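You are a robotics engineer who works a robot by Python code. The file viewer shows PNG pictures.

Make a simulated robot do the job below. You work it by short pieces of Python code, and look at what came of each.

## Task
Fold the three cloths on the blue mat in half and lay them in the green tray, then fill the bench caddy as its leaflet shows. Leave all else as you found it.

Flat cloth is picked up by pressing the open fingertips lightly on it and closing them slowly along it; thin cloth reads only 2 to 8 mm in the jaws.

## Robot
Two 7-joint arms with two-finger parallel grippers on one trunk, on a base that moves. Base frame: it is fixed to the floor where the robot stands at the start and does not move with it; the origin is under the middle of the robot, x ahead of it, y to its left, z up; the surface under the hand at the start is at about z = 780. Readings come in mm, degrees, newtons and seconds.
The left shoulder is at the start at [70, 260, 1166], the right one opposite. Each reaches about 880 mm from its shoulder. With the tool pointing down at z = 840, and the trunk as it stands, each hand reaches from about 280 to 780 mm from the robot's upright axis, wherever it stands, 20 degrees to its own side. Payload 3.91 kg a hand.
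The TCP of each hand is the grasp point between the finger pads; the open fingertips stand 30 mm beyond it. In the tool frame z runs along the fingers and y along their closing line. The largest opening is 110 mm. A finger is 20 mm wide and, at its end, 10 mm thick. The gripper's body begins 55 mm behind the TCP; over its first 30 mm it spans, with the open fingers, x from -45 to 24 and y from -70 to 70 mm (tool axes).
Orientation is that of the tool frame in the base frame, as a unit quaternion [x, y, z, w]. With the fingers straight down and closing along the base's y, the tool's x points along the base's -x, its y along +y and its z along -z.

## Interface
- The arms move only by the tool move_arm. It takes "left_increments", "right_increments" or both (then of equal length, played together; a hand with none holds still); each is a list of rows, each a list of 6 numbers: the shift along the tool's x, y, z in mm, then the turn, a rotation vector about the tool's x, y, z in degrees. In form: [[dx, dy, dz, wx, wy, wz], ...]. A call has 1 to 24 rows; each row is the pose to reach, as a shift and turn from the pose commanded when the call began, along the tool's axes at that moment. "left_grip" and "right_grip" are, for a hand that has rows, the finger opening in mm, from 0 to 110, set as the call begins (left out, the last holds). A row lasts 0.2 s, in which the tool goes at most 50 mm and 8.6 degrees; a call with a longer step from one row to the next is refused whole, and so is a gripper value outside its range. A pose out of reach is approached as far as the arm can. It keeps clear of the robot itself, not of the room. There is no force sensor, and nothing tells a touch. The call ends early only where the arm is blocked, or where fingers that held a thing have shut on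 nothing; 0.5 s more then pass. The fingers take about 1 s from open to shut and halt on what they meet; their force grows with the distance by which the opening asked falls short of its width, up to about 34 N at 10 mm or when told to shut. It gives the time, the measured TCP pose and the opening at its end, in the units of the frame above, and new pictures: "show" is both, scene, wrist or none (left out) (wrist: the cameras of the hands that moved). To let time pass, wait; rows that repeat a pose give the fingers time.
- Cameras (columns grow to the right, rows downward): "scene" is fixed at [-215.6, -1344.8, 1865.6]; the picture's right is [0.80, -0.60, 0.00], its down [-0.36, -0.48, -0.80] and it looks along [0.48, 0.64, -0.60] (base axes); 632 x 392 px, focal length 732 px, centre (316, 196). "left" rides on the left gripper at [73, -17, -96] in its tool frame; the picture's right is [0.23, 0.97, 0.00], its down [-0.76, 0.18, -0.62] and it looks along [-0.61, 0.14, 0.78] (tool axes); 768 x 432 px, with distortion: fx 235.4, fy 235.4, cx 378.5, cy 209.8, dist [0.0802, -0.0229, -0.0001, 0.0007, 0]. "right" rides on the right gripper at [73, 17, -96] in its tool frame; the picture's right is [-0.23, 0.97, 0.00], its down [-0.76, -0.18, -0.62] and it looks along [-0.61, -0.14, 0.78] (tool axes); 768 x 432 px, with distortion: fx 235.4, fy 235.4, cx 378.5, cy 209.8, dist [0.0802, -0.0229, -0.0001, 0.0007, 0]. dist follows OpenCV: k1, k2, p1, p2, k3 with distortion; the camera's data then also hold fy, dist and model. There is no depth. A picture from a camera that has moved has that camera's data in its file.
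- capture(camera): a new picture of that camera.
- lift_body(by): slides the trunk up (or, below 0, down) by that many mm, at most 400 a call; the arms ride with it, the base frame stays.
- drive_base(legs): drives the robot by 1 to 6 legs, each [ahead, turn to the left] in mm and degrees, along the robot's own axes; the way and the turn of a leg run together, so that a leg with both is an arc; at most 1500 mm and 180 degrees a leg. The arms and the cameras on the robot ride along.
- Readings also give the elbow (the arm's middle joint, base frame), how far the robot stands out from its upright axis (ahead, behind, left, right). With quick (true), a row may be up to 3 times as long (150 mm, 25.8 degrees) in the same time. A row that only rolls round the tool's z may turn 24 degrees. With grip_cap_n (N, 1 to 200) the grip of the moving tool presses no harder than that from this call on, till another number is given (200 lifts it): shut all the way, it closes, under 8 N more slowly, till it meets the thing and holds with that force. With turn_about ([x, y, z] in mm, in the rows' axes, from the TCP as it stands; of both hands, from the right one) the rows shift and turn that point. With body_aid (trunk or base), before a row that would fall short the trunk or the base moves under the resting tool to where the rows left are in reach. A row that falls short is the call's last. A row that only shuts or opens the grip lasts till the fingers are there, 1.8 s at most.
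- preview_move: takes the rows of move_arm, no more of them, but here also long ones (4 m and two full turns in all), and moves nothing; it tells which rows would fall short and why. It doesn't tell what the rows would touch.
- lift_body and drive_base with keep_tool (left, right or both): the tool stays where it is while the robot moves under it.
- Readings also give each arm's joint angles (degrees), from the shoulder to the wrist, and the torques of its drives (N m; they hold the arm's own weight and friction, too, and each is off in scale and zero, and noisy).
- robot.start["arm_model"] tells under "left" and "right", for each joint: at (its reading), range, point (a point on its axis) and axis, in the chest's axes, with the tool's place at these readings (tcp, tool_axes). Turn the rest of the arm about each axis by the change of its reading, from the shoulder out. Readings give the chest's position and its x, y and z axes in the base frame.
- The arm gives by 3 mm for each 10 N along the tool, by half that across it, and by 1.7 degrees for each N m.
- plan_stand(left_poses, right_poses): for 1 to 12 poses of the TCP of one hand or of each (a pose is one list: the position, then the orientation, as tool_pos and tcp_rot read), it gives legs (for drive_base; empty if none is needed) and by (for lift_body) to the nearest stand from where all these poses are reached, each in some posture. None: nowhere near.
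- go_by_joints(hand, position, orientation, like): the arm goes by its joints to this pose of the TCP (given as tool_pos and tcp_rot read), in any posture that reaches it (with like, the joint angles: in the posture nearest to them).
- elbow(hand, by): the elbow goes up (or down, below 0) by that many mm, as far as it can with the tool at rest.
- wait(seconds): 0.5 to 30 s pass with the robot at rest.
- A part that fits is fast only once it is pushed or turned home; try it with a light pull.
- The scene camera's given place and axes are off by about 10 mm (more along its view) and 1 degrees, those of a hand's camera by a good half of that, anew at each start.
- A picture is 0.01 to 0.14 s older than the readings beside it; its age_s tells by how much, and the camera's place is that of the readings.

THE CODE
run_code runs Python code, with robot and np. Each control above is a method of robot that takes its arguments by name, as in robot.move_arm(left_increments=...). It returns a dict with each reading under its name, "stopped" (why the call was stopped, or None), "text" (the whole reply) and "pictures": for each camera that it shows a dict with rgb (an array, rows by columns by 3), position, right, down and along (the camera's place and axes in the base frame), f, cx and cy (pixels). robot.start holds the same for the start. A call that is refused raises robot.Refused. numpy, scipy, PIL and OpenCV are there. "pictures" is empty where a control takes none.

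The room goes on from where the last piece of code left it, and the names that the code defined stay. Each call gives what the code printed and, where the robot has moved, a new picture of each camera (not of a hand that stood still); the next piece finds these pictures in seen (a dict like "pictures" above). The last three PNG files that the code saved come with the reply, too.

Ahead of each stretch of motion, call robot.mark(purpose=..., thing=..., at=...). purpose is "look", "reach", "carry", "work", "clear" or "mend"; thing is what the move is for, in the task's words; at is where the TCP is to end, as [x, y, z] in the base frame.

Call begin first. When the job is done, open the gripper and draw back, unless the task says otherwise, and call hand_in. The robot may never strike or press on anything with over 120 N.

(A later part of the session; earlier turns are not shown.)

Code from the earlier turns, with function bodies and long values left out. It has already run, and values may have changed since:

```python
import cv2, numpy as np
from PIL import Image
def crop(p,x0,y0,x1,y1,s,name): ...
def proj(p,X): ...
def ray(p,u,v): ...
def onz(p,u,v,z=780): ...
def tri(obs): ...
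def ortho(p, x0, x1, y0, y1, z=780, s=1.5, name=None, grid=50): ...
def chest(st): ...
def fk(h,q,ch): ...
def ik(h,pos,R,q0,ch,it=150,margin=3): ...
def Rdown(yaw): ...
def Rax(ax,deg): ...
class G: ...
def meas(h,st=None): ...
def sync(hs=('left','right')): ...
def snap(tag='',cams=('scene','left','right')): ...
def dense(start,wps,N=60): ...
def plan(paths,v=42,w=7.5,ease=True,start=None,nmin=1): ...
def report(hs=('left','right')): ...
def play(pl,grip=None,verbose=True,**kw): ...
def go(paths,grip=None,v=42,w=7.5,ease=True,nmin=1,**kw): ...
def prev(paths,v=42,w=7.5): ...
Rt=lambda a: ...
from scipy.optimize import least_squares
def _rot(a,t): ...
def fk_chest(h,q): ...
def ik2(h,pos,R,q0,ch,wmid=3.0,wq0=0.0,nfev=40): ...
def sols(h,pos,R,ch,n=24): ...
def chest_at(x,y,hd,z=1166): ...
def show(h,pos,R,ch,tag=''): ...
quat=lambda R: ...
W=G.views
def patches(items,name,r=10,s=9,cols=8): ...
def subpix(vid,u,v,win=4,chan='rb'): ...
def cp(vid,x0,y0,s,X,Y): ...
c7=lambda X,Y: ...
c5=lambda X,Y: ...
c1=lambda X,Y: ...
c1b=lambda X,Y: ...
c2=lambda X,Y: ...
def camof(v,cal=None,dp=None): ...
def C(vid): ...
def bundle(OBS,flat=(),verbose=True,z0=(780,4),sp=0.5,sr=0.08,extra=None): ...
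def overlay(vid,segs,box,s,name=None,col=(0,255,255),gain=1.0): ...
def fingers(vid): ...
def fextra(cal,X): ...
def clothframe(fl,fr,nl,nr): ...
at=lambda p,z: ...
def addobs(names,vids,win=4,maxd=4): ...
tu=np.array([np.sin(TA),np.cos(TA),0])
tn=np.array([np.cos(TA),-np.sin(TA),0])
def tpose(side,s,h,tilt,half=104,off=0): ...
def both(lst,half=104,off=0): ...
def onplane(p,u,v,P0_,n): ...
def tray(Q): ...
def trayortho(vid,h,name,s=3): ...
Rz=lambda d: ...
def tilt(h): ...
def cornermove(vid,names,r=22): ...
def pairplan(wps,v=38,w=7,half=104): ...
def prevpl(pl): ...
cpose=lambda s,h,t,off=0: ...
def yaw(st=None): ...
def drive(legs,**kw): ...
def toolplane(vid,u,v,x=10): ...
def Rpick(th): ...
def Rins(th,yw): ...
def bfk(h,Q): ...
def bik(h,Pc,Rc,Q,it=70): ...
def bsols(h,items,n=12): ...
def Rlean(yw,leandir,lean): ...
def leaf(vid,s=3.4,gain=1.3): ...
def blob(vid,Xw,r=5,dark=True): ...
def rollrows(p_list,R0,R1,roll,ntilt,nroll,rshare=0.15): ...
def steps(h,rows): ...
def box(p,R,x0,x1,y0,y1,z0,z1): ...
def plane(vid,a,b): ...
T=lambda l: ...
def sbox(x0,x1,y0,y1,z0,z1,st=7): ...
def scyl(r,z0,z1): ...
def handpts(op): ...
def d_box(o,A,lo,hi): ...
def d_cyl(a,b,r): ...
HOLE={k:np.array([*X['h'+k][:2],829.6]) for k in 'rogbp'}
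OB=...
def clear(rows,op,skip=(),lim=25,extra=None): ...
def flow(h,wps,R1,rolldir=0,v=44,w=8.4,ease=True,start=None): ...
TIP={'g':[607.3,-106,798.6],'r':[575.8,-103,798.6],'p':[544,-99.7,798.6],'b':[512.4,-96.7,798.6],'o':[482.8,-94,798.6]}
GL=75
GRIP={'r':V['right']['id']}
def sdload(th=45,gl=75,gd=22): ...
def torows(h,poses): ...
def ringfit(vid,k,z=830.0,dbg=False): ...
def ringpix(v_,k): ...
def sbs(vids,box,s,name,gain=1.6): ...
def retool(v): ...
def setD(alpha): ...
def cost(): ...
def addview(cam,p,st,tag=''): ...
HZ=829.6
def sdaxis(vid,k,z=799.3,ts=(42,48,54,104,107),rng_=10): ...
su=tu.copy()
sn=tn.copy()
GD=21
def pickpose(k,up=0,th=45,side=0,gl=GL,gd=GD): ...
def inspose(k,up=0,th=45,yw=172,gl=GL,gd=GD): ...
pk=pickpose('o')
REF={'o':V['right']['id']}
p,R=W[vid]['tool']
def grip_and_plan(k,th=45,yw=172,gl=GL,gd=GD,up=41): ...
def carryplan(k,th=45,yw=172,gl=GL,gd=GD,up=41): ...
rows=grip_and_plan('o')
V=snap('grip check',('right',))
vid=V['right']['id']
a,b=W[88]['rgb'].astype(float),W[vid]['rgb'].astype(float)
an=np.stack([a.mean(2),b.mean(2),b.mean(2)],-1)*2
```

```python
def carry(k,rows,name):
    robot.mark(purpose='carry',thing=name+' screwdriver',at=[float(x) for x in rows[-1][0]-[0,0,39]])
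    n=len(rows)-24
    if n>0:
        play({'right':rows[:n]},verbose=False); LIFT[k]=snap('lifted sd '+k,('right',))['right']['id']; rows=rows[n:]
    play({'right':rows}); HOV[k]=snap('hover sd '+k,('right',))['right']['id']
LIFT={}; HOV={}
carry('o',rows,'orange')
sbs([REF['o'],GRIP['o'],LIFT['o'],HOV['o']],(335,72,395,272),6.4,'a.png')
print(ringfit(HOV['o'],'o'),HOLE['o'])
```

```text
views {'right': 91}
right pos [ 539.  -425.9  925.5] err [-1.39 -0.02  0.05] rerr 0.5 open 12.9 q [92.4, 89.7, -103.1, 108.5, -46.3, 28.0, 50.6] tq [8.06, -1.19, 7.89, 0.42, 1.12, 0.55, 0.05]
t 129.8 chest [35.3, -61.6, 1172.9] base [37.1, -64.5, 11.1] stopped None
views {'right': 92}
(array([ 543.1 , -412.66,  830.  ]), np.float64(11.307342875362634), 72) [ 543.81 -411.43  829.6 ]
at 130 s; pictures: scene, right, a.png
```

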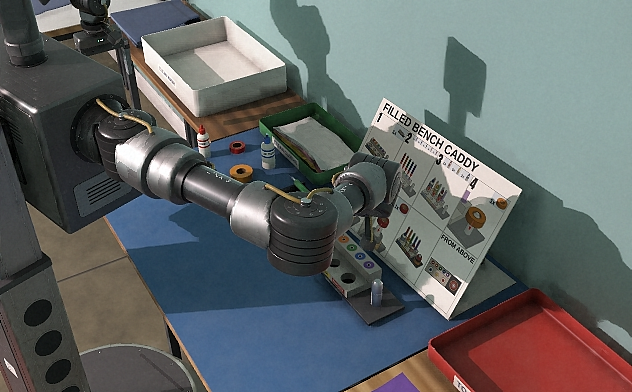

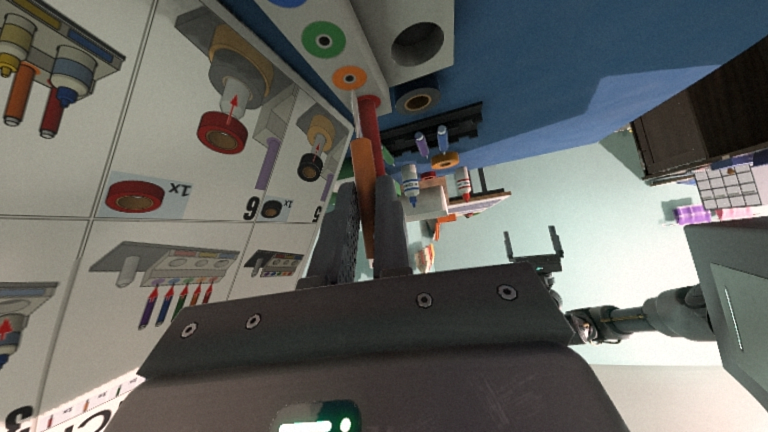

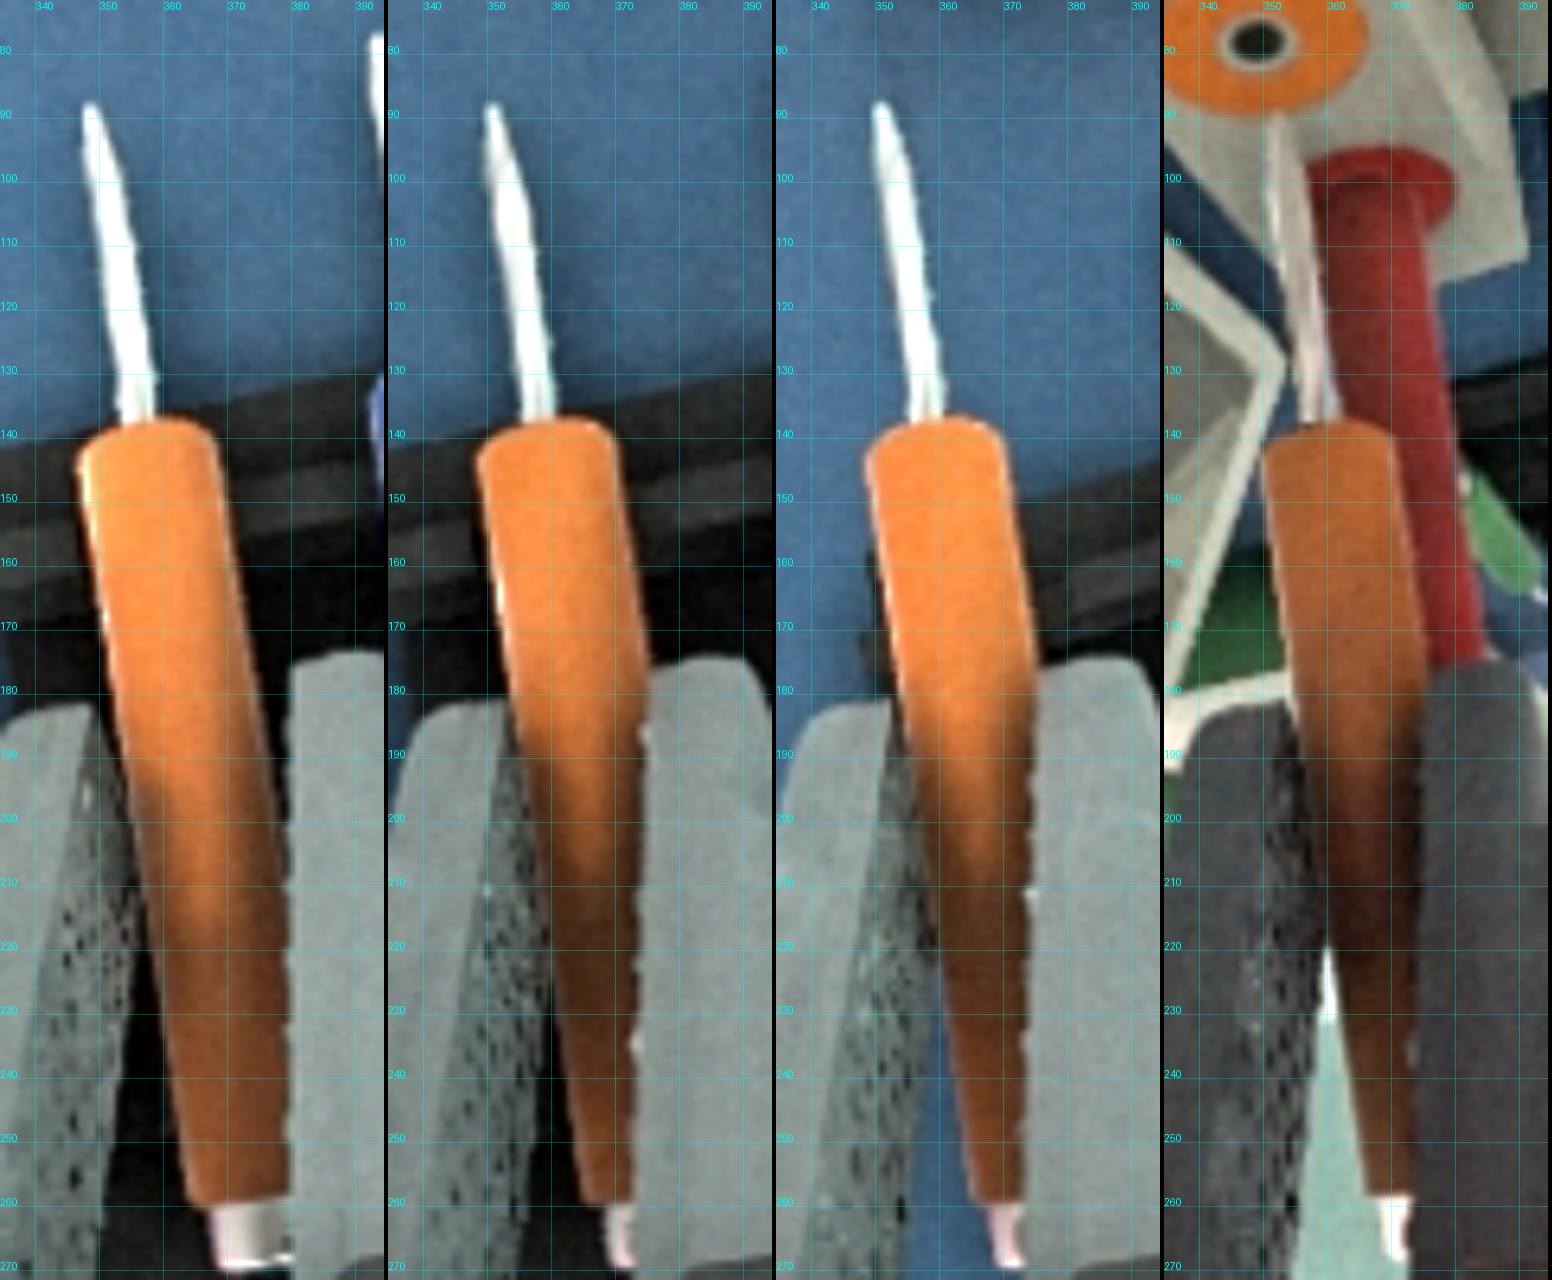

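```python
def camT(vid):
    p,R=W[vid]['tool']; c=C(vid); o=dict(c); o.update(position=R.T@(c['position']-p),right=R.T@c['right'],down=R.T@c['down'],along=R.T@c['along']); return o
def landmarks(ct,tip,th):
    d=np.array([np.cos(th),0,np.sin(th)]); n=np.array([np.sin(th),0,-np.cos(th)])   # n: toward the camera
    return proj(ct,np.array([tip,tip-35*d+6.6*n,tip-110*d+6.6*n]))
def inhand(vid,ref,k,obs,obsref,th=45):
    """obs: rows of tip, handle's lower end, handle's upper end; ref picture has the screwdriver lying at its known height"""
    p,R=W[ref]['tool']; tip=onz(C(ref),*obsref[0],799.3); t0=R.T@(tip-p); t0[1]=0; d0=R.T@su; a0=np.arctan2(d0[2],d0[0])
    ct=camT(ref); base=np.array([obsref[0][1],obsref[1],obsref[2]])-landmarks(ct,t0,a0)[:,1]
    want=np.array([obs[0][1],obs[1],obs[2]]); d=np.array([np.cos(a0),0,np.sin(a0)]); n=np.array([np.sin(a0),0,-np.cos(a0)]); gl=t0[0]/d[0]
    def pose(x): # axial slide, sideways shift, swing about the grasp
        a=a0+np.radians(x[2]); return t0-gl*d+x[0]*d+x[1]*n+gl*np.array([np.cos(a),0,np.sin(a)]),a
    s=least_squares(lambda x:np.r_[(landmarks(ct,*pose(x))[:,1]+base-want)/[.5,.3,.4],x/[.5,.4,2.5]],[0,0,0])
    t,a=pose(s.x); Q=onplane(camT(vid),*obs[0],t,camT(vid)['along'])
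    print('ref tip',t0,'slide/shift/swing',s.x,'tip',t,'on ray',Q); return Q,a
def aim(k,tipT):
    vid=HOV[k]; p,R=W[vid]['tool']; tip=p+R@tipT; rf=ringfit(vid,k,z=HZ); e=rf[0]-tip
    print('tip',tip,'ring',rf,'move',e); return e
tT,a=inhand(HOV['o'],GRIP['o'],'o',[(351.4,88.3),137.3,258.7],[(350.7,87.6),136.7,259.5])
e=aim('o',tT)
print('if unswung:'); e0=aim('o',onplane(camT(HOV['o']),351.4,88.3,np.array([53.2,0,72.8]),[0.707,0,-0.707]))
crop(W[HOV['o']],325,55,380,110,18,'a.png')
```

```text
ref tip [53.12  0.   74.19] slide/shift/swing [ 0.12 -0.33  0.69] tip [52.32  0.   75.15] on ray [52.43  0.12 75.26]
tip [ 543.49 -410.43  835.28] ring (array([ 543.33, -412.15,  829.6 ]), np.float64(11.346783857439297), 72) move [-0.16 -1.73 -5.68]
if unswung:
tip [ 542.54 -412.54  836.85] ring (array([ 543.33, -412.15,  829.6 ]), np.float64(11.346783857439297), 72) move [ 0.79  0.39 -7.25]
at 130 s; pictures: a.png
```

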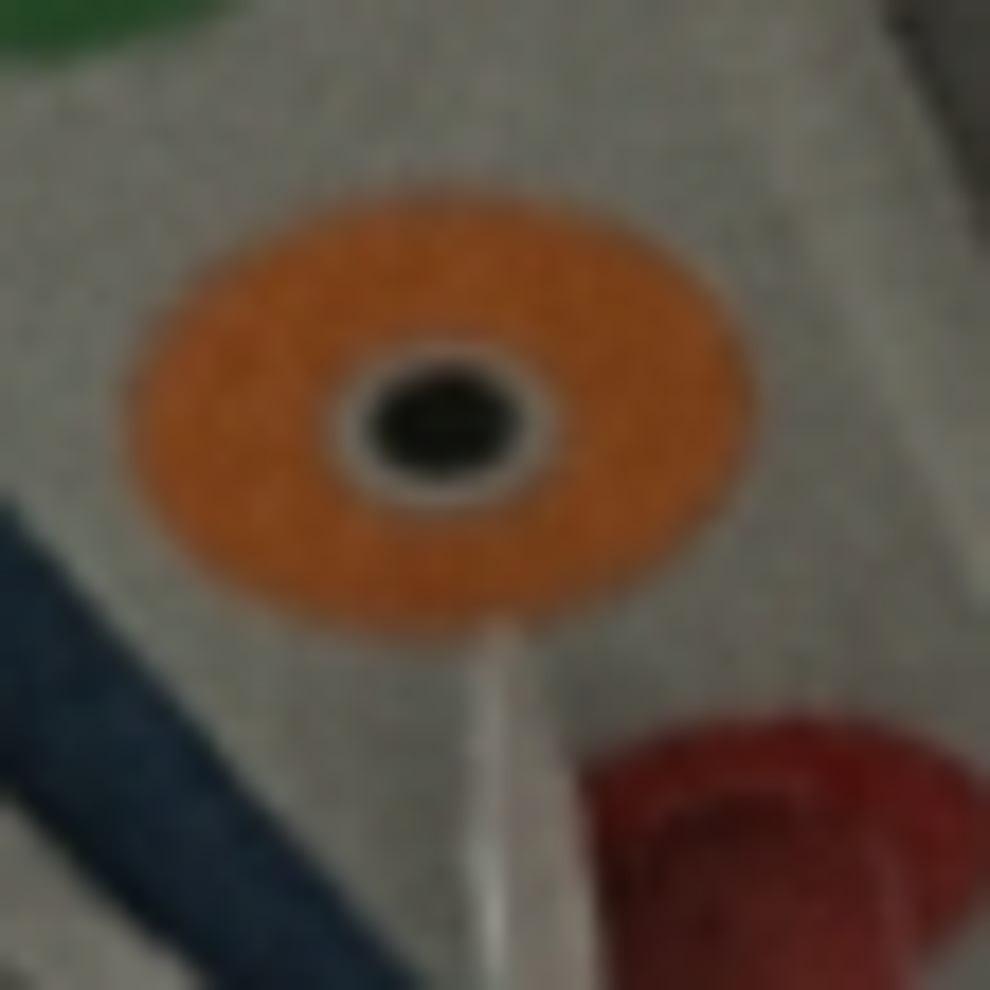

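```python
def insert(k,e,gl=GL):
    p0,R0=G.cmd['right']; err0=meas('right')[0]-p0; p1=p0+[e[0],e[1],0]; h=-e[2]
    play({'right':[(p1-[0,0,z],R0) for z in (h*0.35,h*0.8,h+2,h+5)]})
    dz=(meas('right')[0]-G.cmd['right'][0]-err0)[2]; vid=snap('tip in '+k,('right',))['right']['id']
    crop(W[vid],325,65,380,120,14,'a.png'); print('give %.1f'%dz)
    if dz>1.3: print('TIP NOT IN'); return False
    go({'right':[(p1-[0,0,h+33],R0)]},v=9)
    vid=snap('down '+k,('right',))['right']['id']; crop(W[vid],320,100,400,180,10,'b.png'); print('give %.1f'%(meas('right')[0]-G.cmd['right'][0]-err0)[2]); return True
obs=[(352.3,88.5),137.3,258.7]
t1,_=inhand(HOV['o'],GRIP['o'],'o',obs,[(350.7,87.6),136.7,259.5]); t2,_=inhand(HOV['o'],REF['o'],'o',obs,[(348.7,87.5),136.6,259.6])
e=aim('o',(t1+t2)/2)
insert('o',e)
```

```text
ref tip [53.12  0.   74.19] slide/shift/swing [ 0.13 -0.31  0.86] tip [52.19  0.   75.29] on ray [52.17  0.65 75.39]
ref tip [53.61  0.   73.27] slide/shift/swing [ 0.14 -0.36  0.94] tip [52.58  0.   74.49] on ray [52.34  0.79 74.46]
tip [ 542.88 -410.39  835.63] ring (array([ 543.33, -412.15,  829.6 ]), np.float64(11.346783857439297), 72) move [ 0.45 -1.76 -6.03]
right pos [ 539.2 -427.3  914.4] err [-1.64  0.35 -0.02] rerr 0.5 open 12.9 q [90.9, 89.3, -104.0, 107.6, -44.4, 27.9, 49.6] tq [8.03, -0.68, 7.94, 0.62, 1.22, 0.71, -0.07]
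t 131.0 chest [35.0, -61.5, 1173.0] base [37.1, -64.5, 11.1] stopped None
views {'right': 93}
give -0.1
right pos [ 539.9 -427.6  886.5] err [-0.94  0.05  0.08] rerr 0.5 open 12.9 q [87.1, 88.0, -106.2, 105.9, -39.3, 27.2, 48.0] tq [8.01, 0.24, 7.17, 0.59, 1.25, 0.59, 0.01]
t 132.3 chest [35.0, -61.6, 1173.0] base [37.1, -64.5, 11.1] stopped None
views {'right': 94}
give 0.0
at 132 s; pictures: scene, right, a.png, b.png
```

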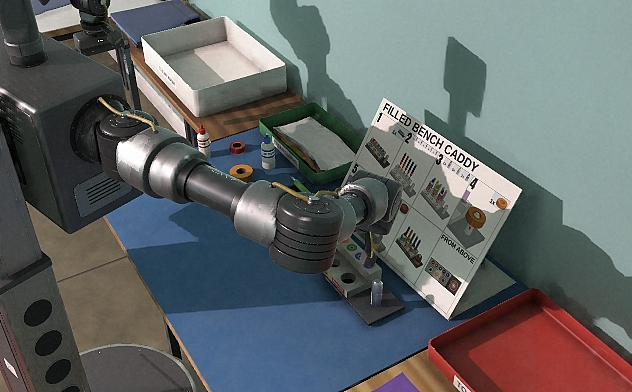

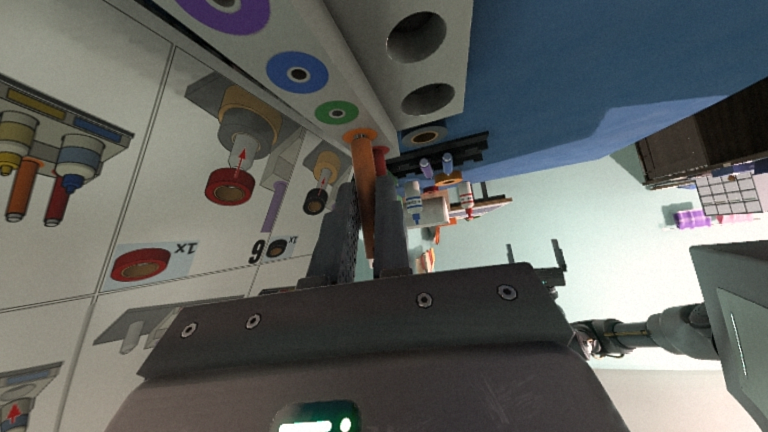

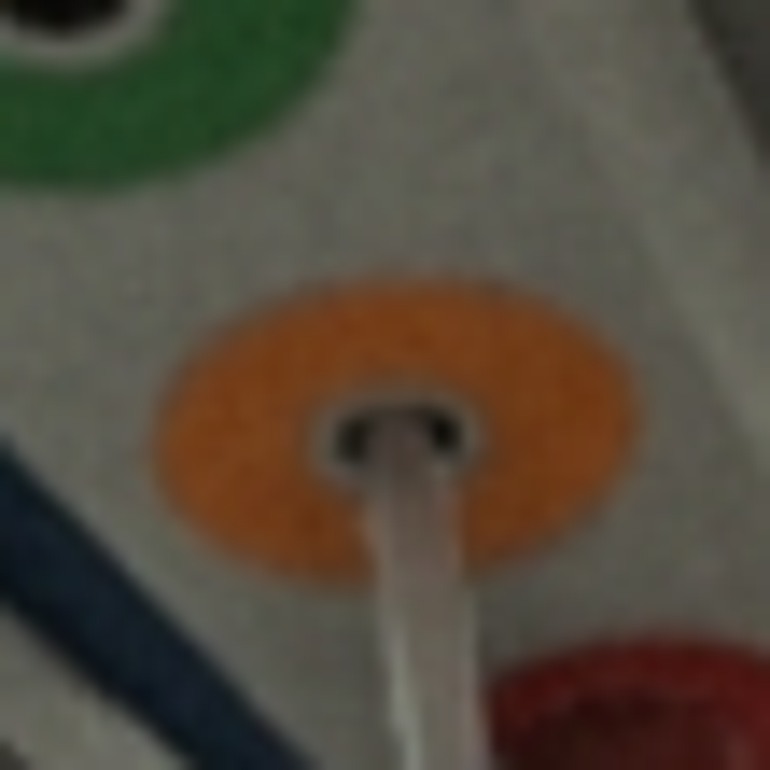

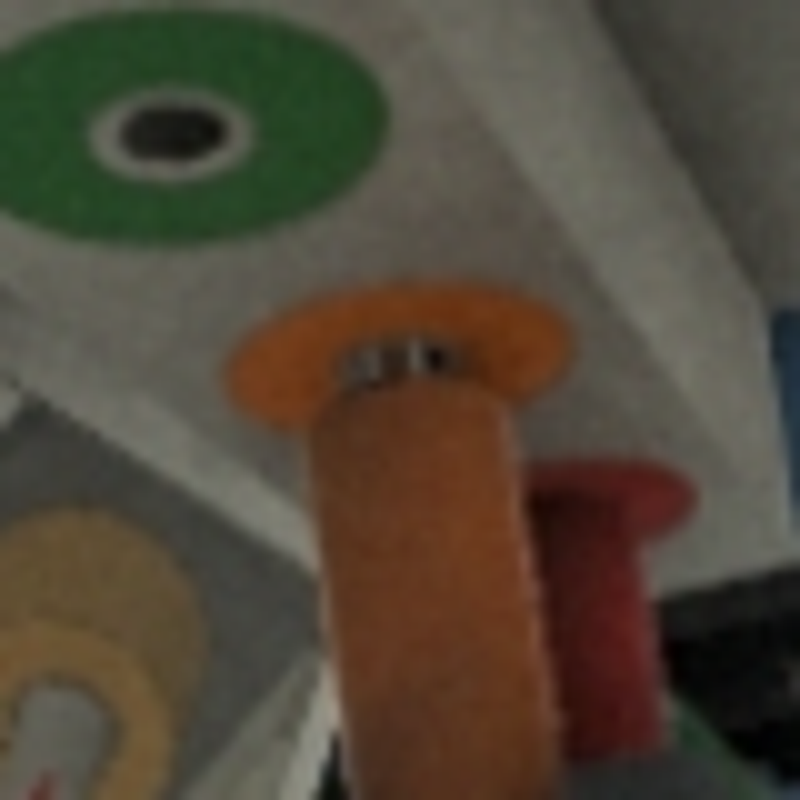

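```python
def release(k,name,down=2.0,backd=42):
    p0,R0=G.cmd['right']; back=p0-[0,0,down]-backd*R0[:,2]
    play({'right':[(p0-[0,0,down],R0)]},verbose=False)
    robot.mark(purpose='clear',thing=name+' screwdriver',at=[float(x) for x in back])
    play({'right':[G.cmd['right']]},grip={'right':22},verbose=False)
    OB['in '+k]=d_cyl(HOLE[k],HOLE[k]+[0,0,83],6.8)
    go({'right':[(back,R0)]},v=24)
    return snap('released '+k,('scene','right'))['right']['id']
vid=release('o','orange')
overlay(vid,[[HOLE[k],HOLE[k]+[0,0,81]] for k in 'ro'],(280,80,480,280),4,'a.png',gain=1.5)
TIP['g']=TIP['g']+2.6*sn; TIP['p']=TIP['p']+3.2*sn; TIP['b']=TIP['b']+2.4*sn
for k in 'bpg': OB['sd '+k]=d_cyl(TIP[k]-35*su,TIP[k]-116*su,6.8)
GG=dict(th=26,side=-3,gl=68,gd=20.5)
print(clear([pickpose('g',0,**GG)],19,skip=('sd g',),lim=30))
def reachplan(nx):
    back=G.cmd['right'][0]
    rows=flow('right',[(back+[-25,6,50],.13),(np.array([490,-330,955]),.5),(nx[0]+[-25,-18,52],.87),(nx[0],1)],nx[1],-1,w=8.45)
    print(len(rows),steps('right',rows)); print(clear(rows,22,lim=45)); return rows
rows=reachplan(pickpose('g',40,**GG)); ok=prevpl({'right':rows})
```

```text
right pos [ 532.5 -456.   913.9] err [-1.51  0.55 -0.21] rerr 0.5 open 21.9 q [89.6, 91.5, -102.3, 104.6, -47.2, 31.2, 45.1] tq [7.01, -0.84, 7.46, -0.23, 1.04, 0.71, 0.0]
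t 135.2 chest [35.0, -61.5, 1172.9] base [37.1, -64.5, 11.1] stopped None
views {'scene': 95, 'right': 96}
fing/rack 1.4@0, fing/mat 5.4@0, body/leaflet 16.5@0, fing/tray 17.5@0
24 [(16, 5.3), (23, 8.2), (15, 8.2), (6, 8.2), (9, 8.2), (12, 8.2), (15, 8.2), (17, 8.2), (18, 8.2), (18, 8.2), (17, 8.2), (16, 8.2), (16, 8.2), (18, 8.2), (20, 8.2), (22, 8.2), (22, 8.2), (22, 8.2), (20, 8.2), (18, 8.2), (16, 8.2), (19, 8.2), (22, 8.2), (12, 4.5)]
fing/in o 12.4@0, fing/sd g 21.7@23, fing/tray 21.8@23, body/leaflet 29.6@23, fing/in r 40.2@6, fing/rack 41.3@23, fing/sd p 43.2@23
24 rows: every row is in reach
at 135 s; pictures: scene, right, a.png
```

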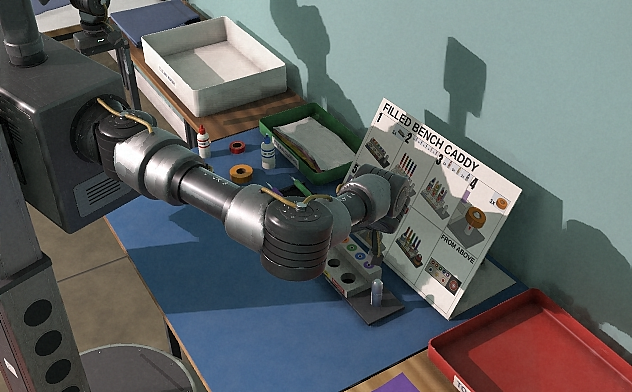

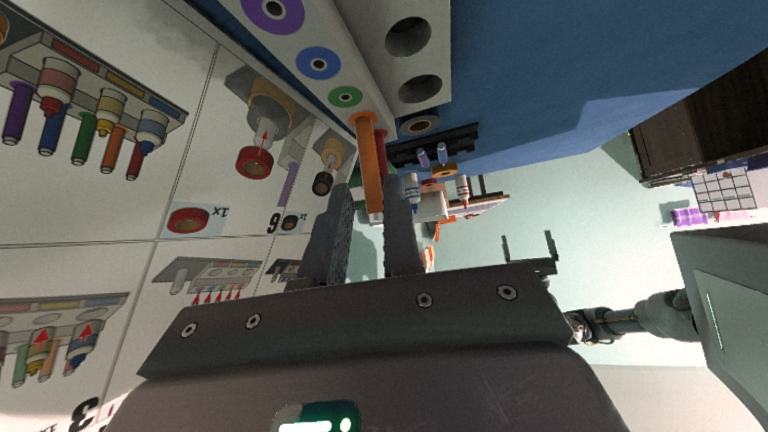

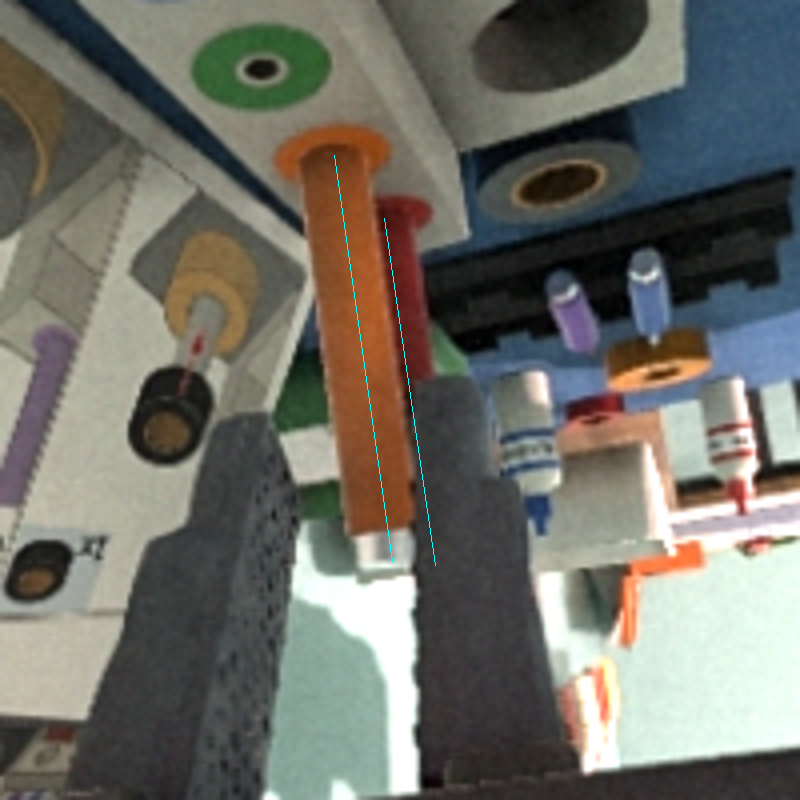

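```python
robot.mark(purpose='reach',thing='green screwdriver',at=[float(x) for x in pickpose('g',0,**GG)[0]])
play({'right':rows},grip={'right':18.7})
V=snap('over green sd',('scene','right')); vid=V['right']['id']
for k in 'gpb': print(k,sdaxis(vid,k,ts=(40,44,48,104) if k!='g' else (40,44)))
ortho(C(vid),500,630,-230,-85,z=799.3,s=7,name='a.png',grid=10); print(TIP)
```

```text
right pos [ 602.6 -180.8  858.6] err [0.16 0.12 0.9 ] rerr 0.6 open 18.9 q [90.0, 46.5, -106.2, 106.6, -48.5, -1.1, -105.9] tq [19.62, -0.19, 7.64, 0.34, 0.85, 0.09, 0.12]
t 140.4 chest [35.0, -61.3, 1171.8] base [37.1, -64.5, 11.1] stopped None
views {'scene': 97, 'right': 98}
g [(12, 1.04), (18, 0.79), (24, 0.28), (30, 0.34), (40, 0.2, 15.2), (44, 0.1, 15.0)]
p [(12, 0.3), (18, 0.59), (24, 0.21), (30, 0.07), (40, 0.25, 16.1), (44, 0.1, 15.8), (48, 0.15, 15.9), (104, -3.5, 9.0)]
b [(12, 0.77), (18, 0.78), (24, 1.22), (30, 1.34), (40, 0.9, 16.6), (44, 0.9, 16.6), (48, 0.8, 16.6), (104, 0.25, 15.7)]
{'g': array([ 610.51, -104.35,  799.3 ]), 'r': [575.8, -103, 798.6], 'p': array([547.81, -98.31, 799.3 ]), 'b': array([515.26, -95.21, 799.3 ]), 'o': array([483.14, -92.1 , 799.3 ])}
at 140 s; pictures: scene, right, a.png
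```

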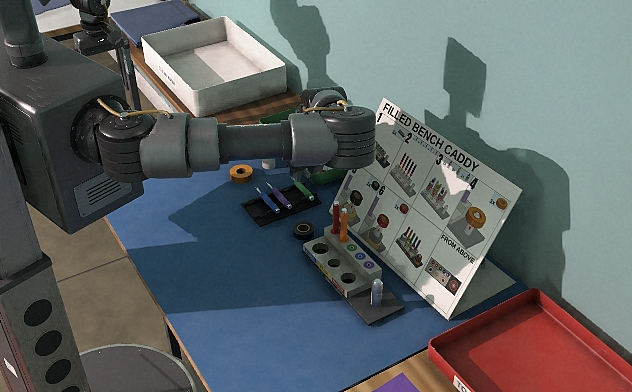

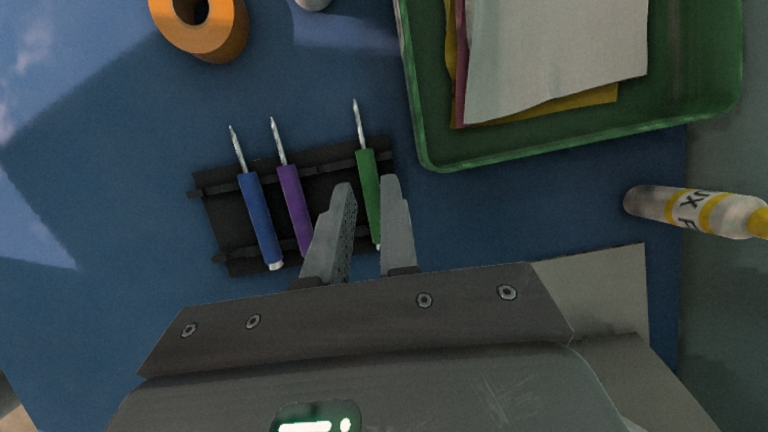

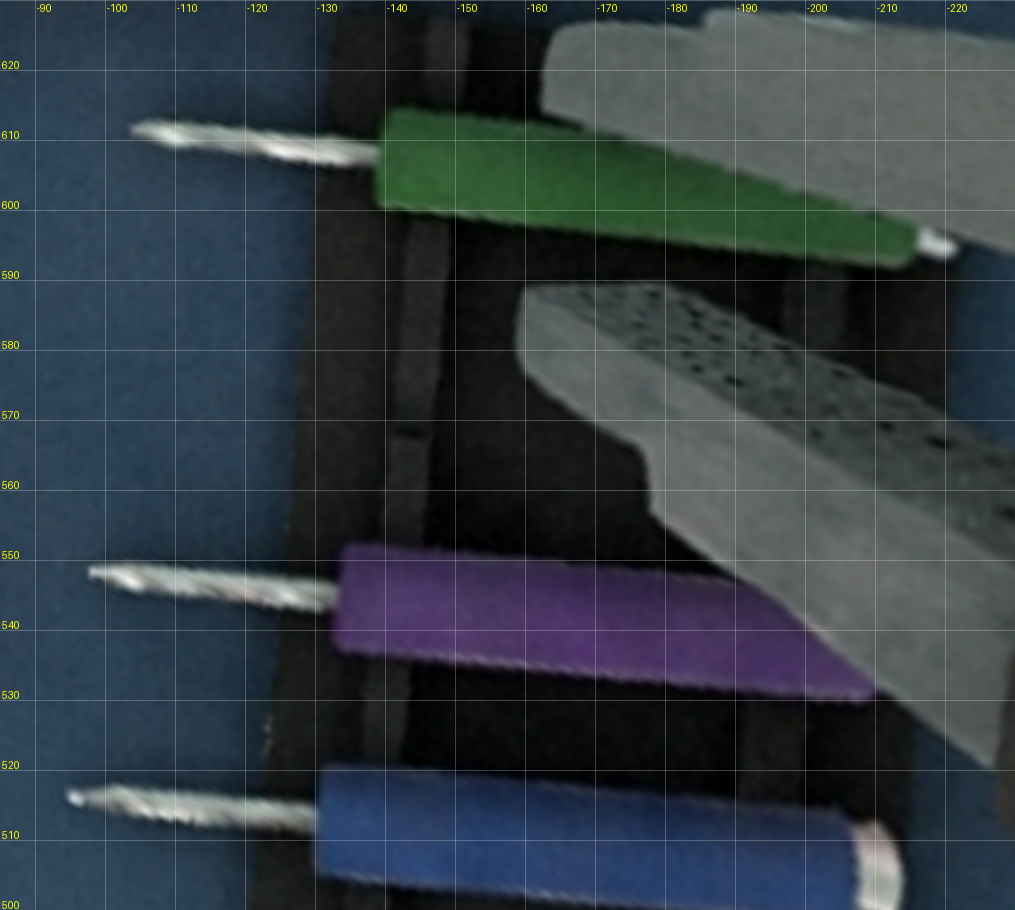

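```python
pk=pickpose('g',0,**GG); gpt=TIP['g']-68*su; Ry=Rz(-1.1); pk=(gpt+Ry@(pk[0]-gpt)+[-1.0,0,-0.3],Ry@pk[1])
go({'right':[(pk[0]+[0,0,14],pk[1]),pk]},v=[20,9])
V=snap('at green sd',('right',)); REF['g']=V['right']['id']; vid=REF['g']
p,R=W[vid]['tool']; a=TIP['g']; print('tip in tool',R.T@(a-p),'grasp',R.T@(a-68*su-p)); print(sdaxis(vid,'g',ts=(40,44,48,52)))
overlay(vid,[[p+R@np.array([61.1,0,50.3]),p+R@np.array([-43,0,-0.5])]]+fingers(vid),(300,60,440,290),5,'a.png',gain=1.5)
```

```text
right pos [ 601.8 -180.7  817.9] err [0.53 0.18 0.5 ] rerr 0.6 open 18.9 q [84.9, 45.7, -107.0, 104.0, -44.7, -4.2, -108.3] tq [19.12, -0.6, 7.29, 0.77, 1.08, 0.27, -0.02]
t 141.7 chest [35.0, -61.4, 1171.8] base [37.1, -64.5, 11.1] stopped None
views {'right': 99}
tip in tool [61.07 -1.57 50.25] grasp [-0.09  0.28 20.6 ]
[(12, 1.22), (18, 1.24), (24, 0.87), (30, 1.08), (40, 0.75, 14.9), (44, 0.75, 14.7), (48, 0.6, 14.6), (52, 0.5, 14.6)]
at 142 s; pictures: scene, right, a.png
```

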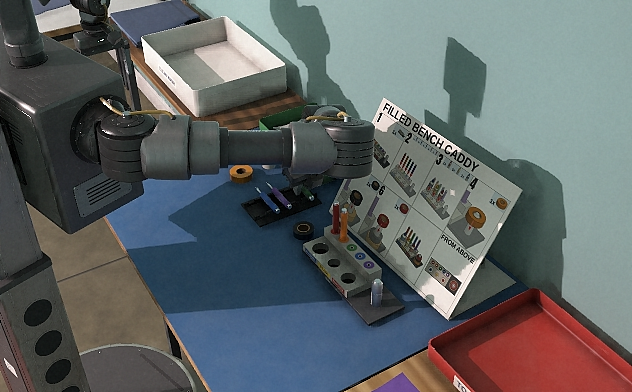

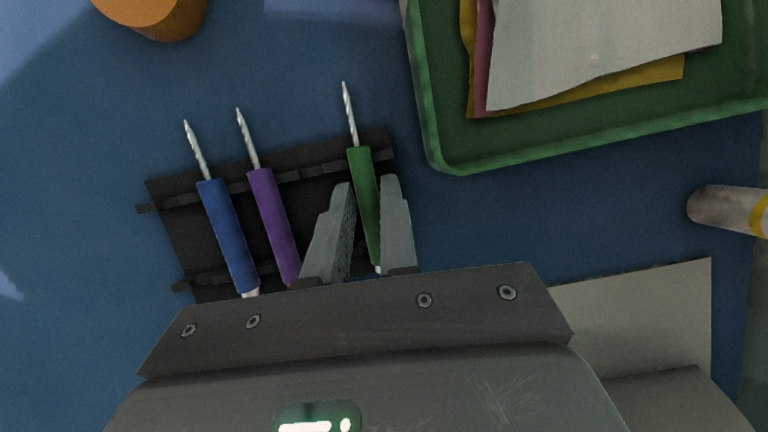

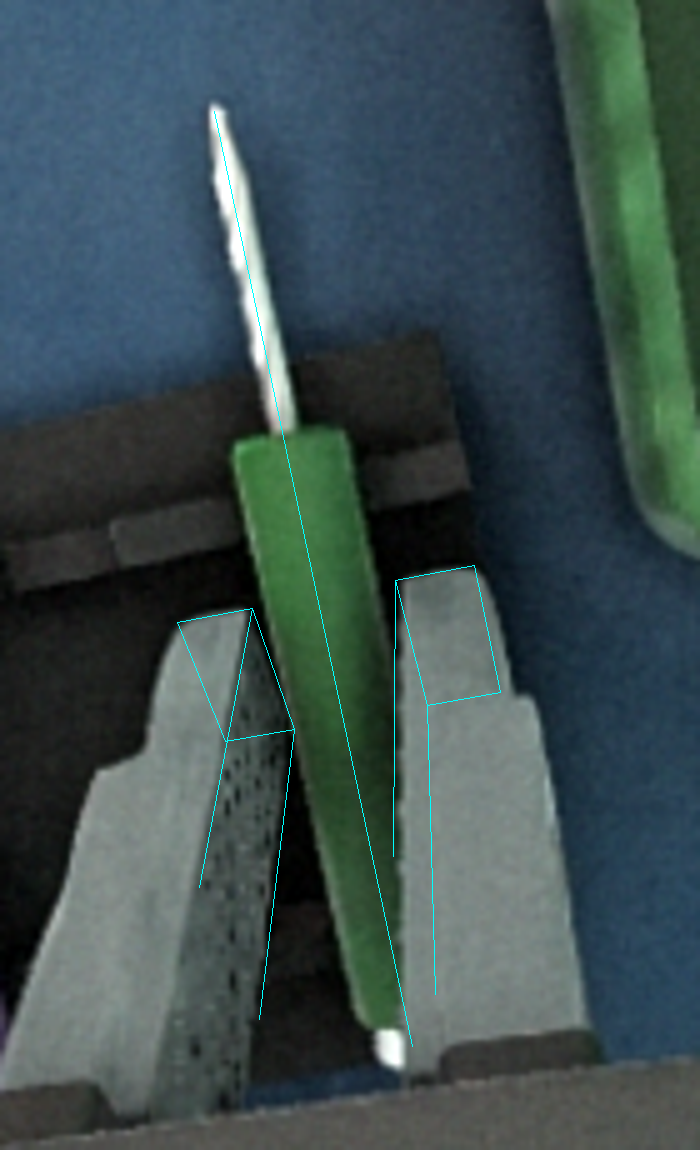

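```python
rows=grip_and_plan('g',26,152,68,20.5)
print('seated:',clear([inspose('g',0,26,152,68,20.5)],22,lim=40))
ok=prevpl({'right':rows+[inspose('g',0,26,152,68,20.5)]})
```

```text
right pos [ 602.1 -180.6  817.8] err [0.83 0.28 0.4 ] rerr 0.6 open 12.9 q [84.9, 45.6, -107.0, 103.9, -44.8, -4.1, -108.3] tq [18.59, -0.25, 7.49, 0.44, 1.01, 0.22, 0.02]
t 142.9 chest [34.9, -61.4, 1171.8] base [37.1, -64.5, 11.1] stopped None
views {'right': 100}
29 [(9, 0.0), (14, 0.0), (15, 6.6), (19, 8.4), (23, 8.4), (24, 8.4), (22, 8.4), (18, 8.4), (19, 8.4), (20, 8.4), (20, 8.4), (19, 8.4), (18, 8.4), (16, 8.4), (15, 8.4), (16, 8.4), (18, 8.4), (18, 8.4), (18, 8.4), (17, 8.4), (15, 8.4), (12, 8.4), (9, 8.4), (6, 8.4), (17, 8.4), (22, 8.4), (13, 5.9), (11, 0.0), (6, 0.0)]
load/caddy hi 6.0@26, load/in r 6.8@15, load/in o 7.2@16, fing/in o 8.6@26, load/caddy lo 27.0@26, fing/tray 28.1@0, body/leaflet 29.9@0, cam/peg 34.1@26
seated: fing/in o 8.6@0, fing/caddy hi 19.8@0, cam/peg 31.7@0, cam/caddy lo 33.6@0, fing/in r 36.3@0, body/peg 37.2@0, wrist/peg 38.4@0, cam/mat 38.5@0
30 rows: every row is in reach
at 143 s; pictures: scene, right
```

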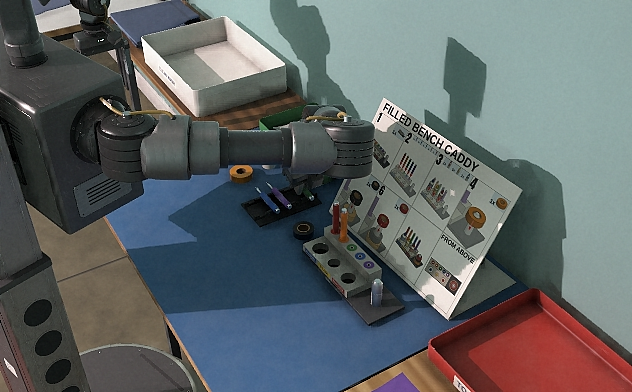

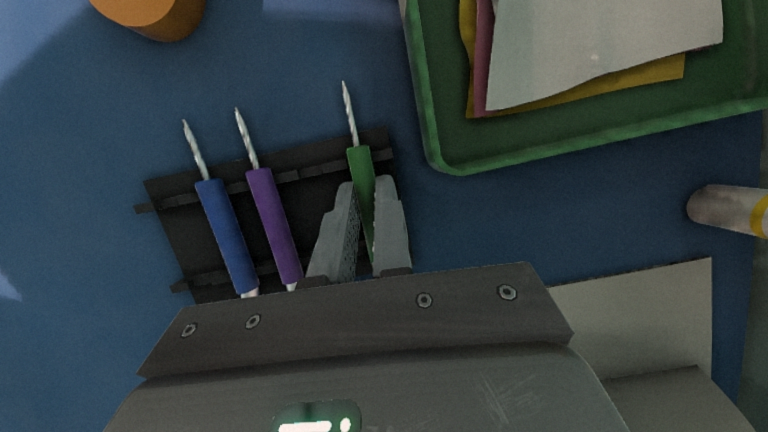

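```python
def carryplan(k,th=45,yw=172,gl=GL,gd=GD,up=41,mid=(450,-320,965.),pre=(-45,0,52)):
    hov=inspose(k,up,th,yw,gl,gd); p0,R0=G.cmd['right']; mid=np.array(mid)
    rows=flow('right',[(p0+[0,0,26],0,14),((p0+mid)/2+[0,20,30],.22),(mid,.5),(hov[0]+pre,.88),(hov[0]+[-3,0,20],1,25),(hov[0],1,11)],hov[1],+1,w=8.45)
    print(len(rows),[s_[0] for s_ in steps('right',rows)]); print(clear(rows[2:],13,lim=35,extra=sdload(th,gl,gd))); return rows
def carry(k,rows,name):
    robot.mark(purpose='carry',thing=name+' screwdriver',at=[float(x) for x in rows[-1][0]-[0,0,39]])
    n=min(24,len(rows)-3) if len(rows)>24 else len(rows)
    play({'right':rows[:n]},verbose=False)
    if rows[n:]: play({'right':rows[n:]})
    HOV[k]=snap('hover sd '+k,('right',))['right']['id']
rows=carryplan('g',26,152,68,20.5,mid=(450,-330,970),pre=(-45,-8,58))
if prevpl({'right':rows}):
    carry('g',rows,'green')
    sbs([REF['g'],GRIP['g'],HOV['g']],(328,66,398,276),6.6,'a.png',gain=1.4)
    crop(W[HOV['g']],320,55,375,110,18,'b.png')
```

```text
29 [9, 14, 15, 21, 26, 28, 26, 21, 21, 22, 22, 20, 18, 16, 15, 17, 19, 20, 20, 18, 16, 13, 9, 7, 19, 24, 15, 11, 6]
load/caddy hi 6.0@26, fing/in o 8.6@26, load/in o 21.9@16, load/in r 26.8@14, load/caddy lo 27.0@26, fing/tray 28.7@0, body/leaflet 30.3@0, cam/peg 34.1@26
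29 rows: right hand would fall short: row 11 (row 11: joint 3, 4 at its end (1 is at the shoulder); short by 7.0 mm and 3.0 degrees; another posture of the arm reaches the last pose; with body_aid the robot looks for a place from which the rows are in reach)
at 143 s; pictures: scene
```

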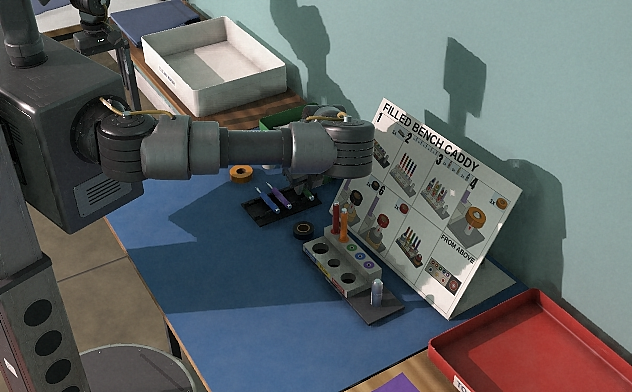

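```python
for mid,pre in (((480,-335,985),(-38,-8,68)),((495,-335,995),(-32,-8,75))):
    rows=carryplan('g',26,152,68,20.5,mid=mid,pre=pre)
    if prevpl({'right':rows}):
        carry('g',rows,'green')
        sbs([REF['g'],GRIP['g'],HOV['g']],(328,66,398,276),6.6,'a.png',gain=1.4)
        crop(W[HOV['g']],320,55,375,110,18,'b.png'); break
```

```text
29 [9, 14, 16, 21, 25, 27, 25, 20, 21, 21, 21, 20, 18, 15, 15, 17, 18, 19, 18, 17, 15, 11, 7, 4, 20, 25, 17, 11, 6]
load/caddy hi 6.0@26, fing/in o 8.6@26, load/in o 18.4@16, load/caddy lo 27.0@26, fing/tray 28.4@0, load/in r 29.6@15, body/leaflet 30.1@0, cam/peg 34.1@26
29 rows: every row is in reach
right pos [ 529.3 -457.9  912.4] err [-1.42  0.8  -0.19] rerr 0.4 open 12.9 q [99.6, 102.2, -126.5, 110.8, -12.4, 27.7, 59.9] tq [2.9, -4.39, 7.51, 1.07, 1.56, 0.58, -0.08]
t 149.7 chest [34.9, -61.5, 1170.7] base [37.1, -64.5, 11.1] stopped None
views {'right': 101}
at 150 s; pictures: scene, right, a.png, b.png
```

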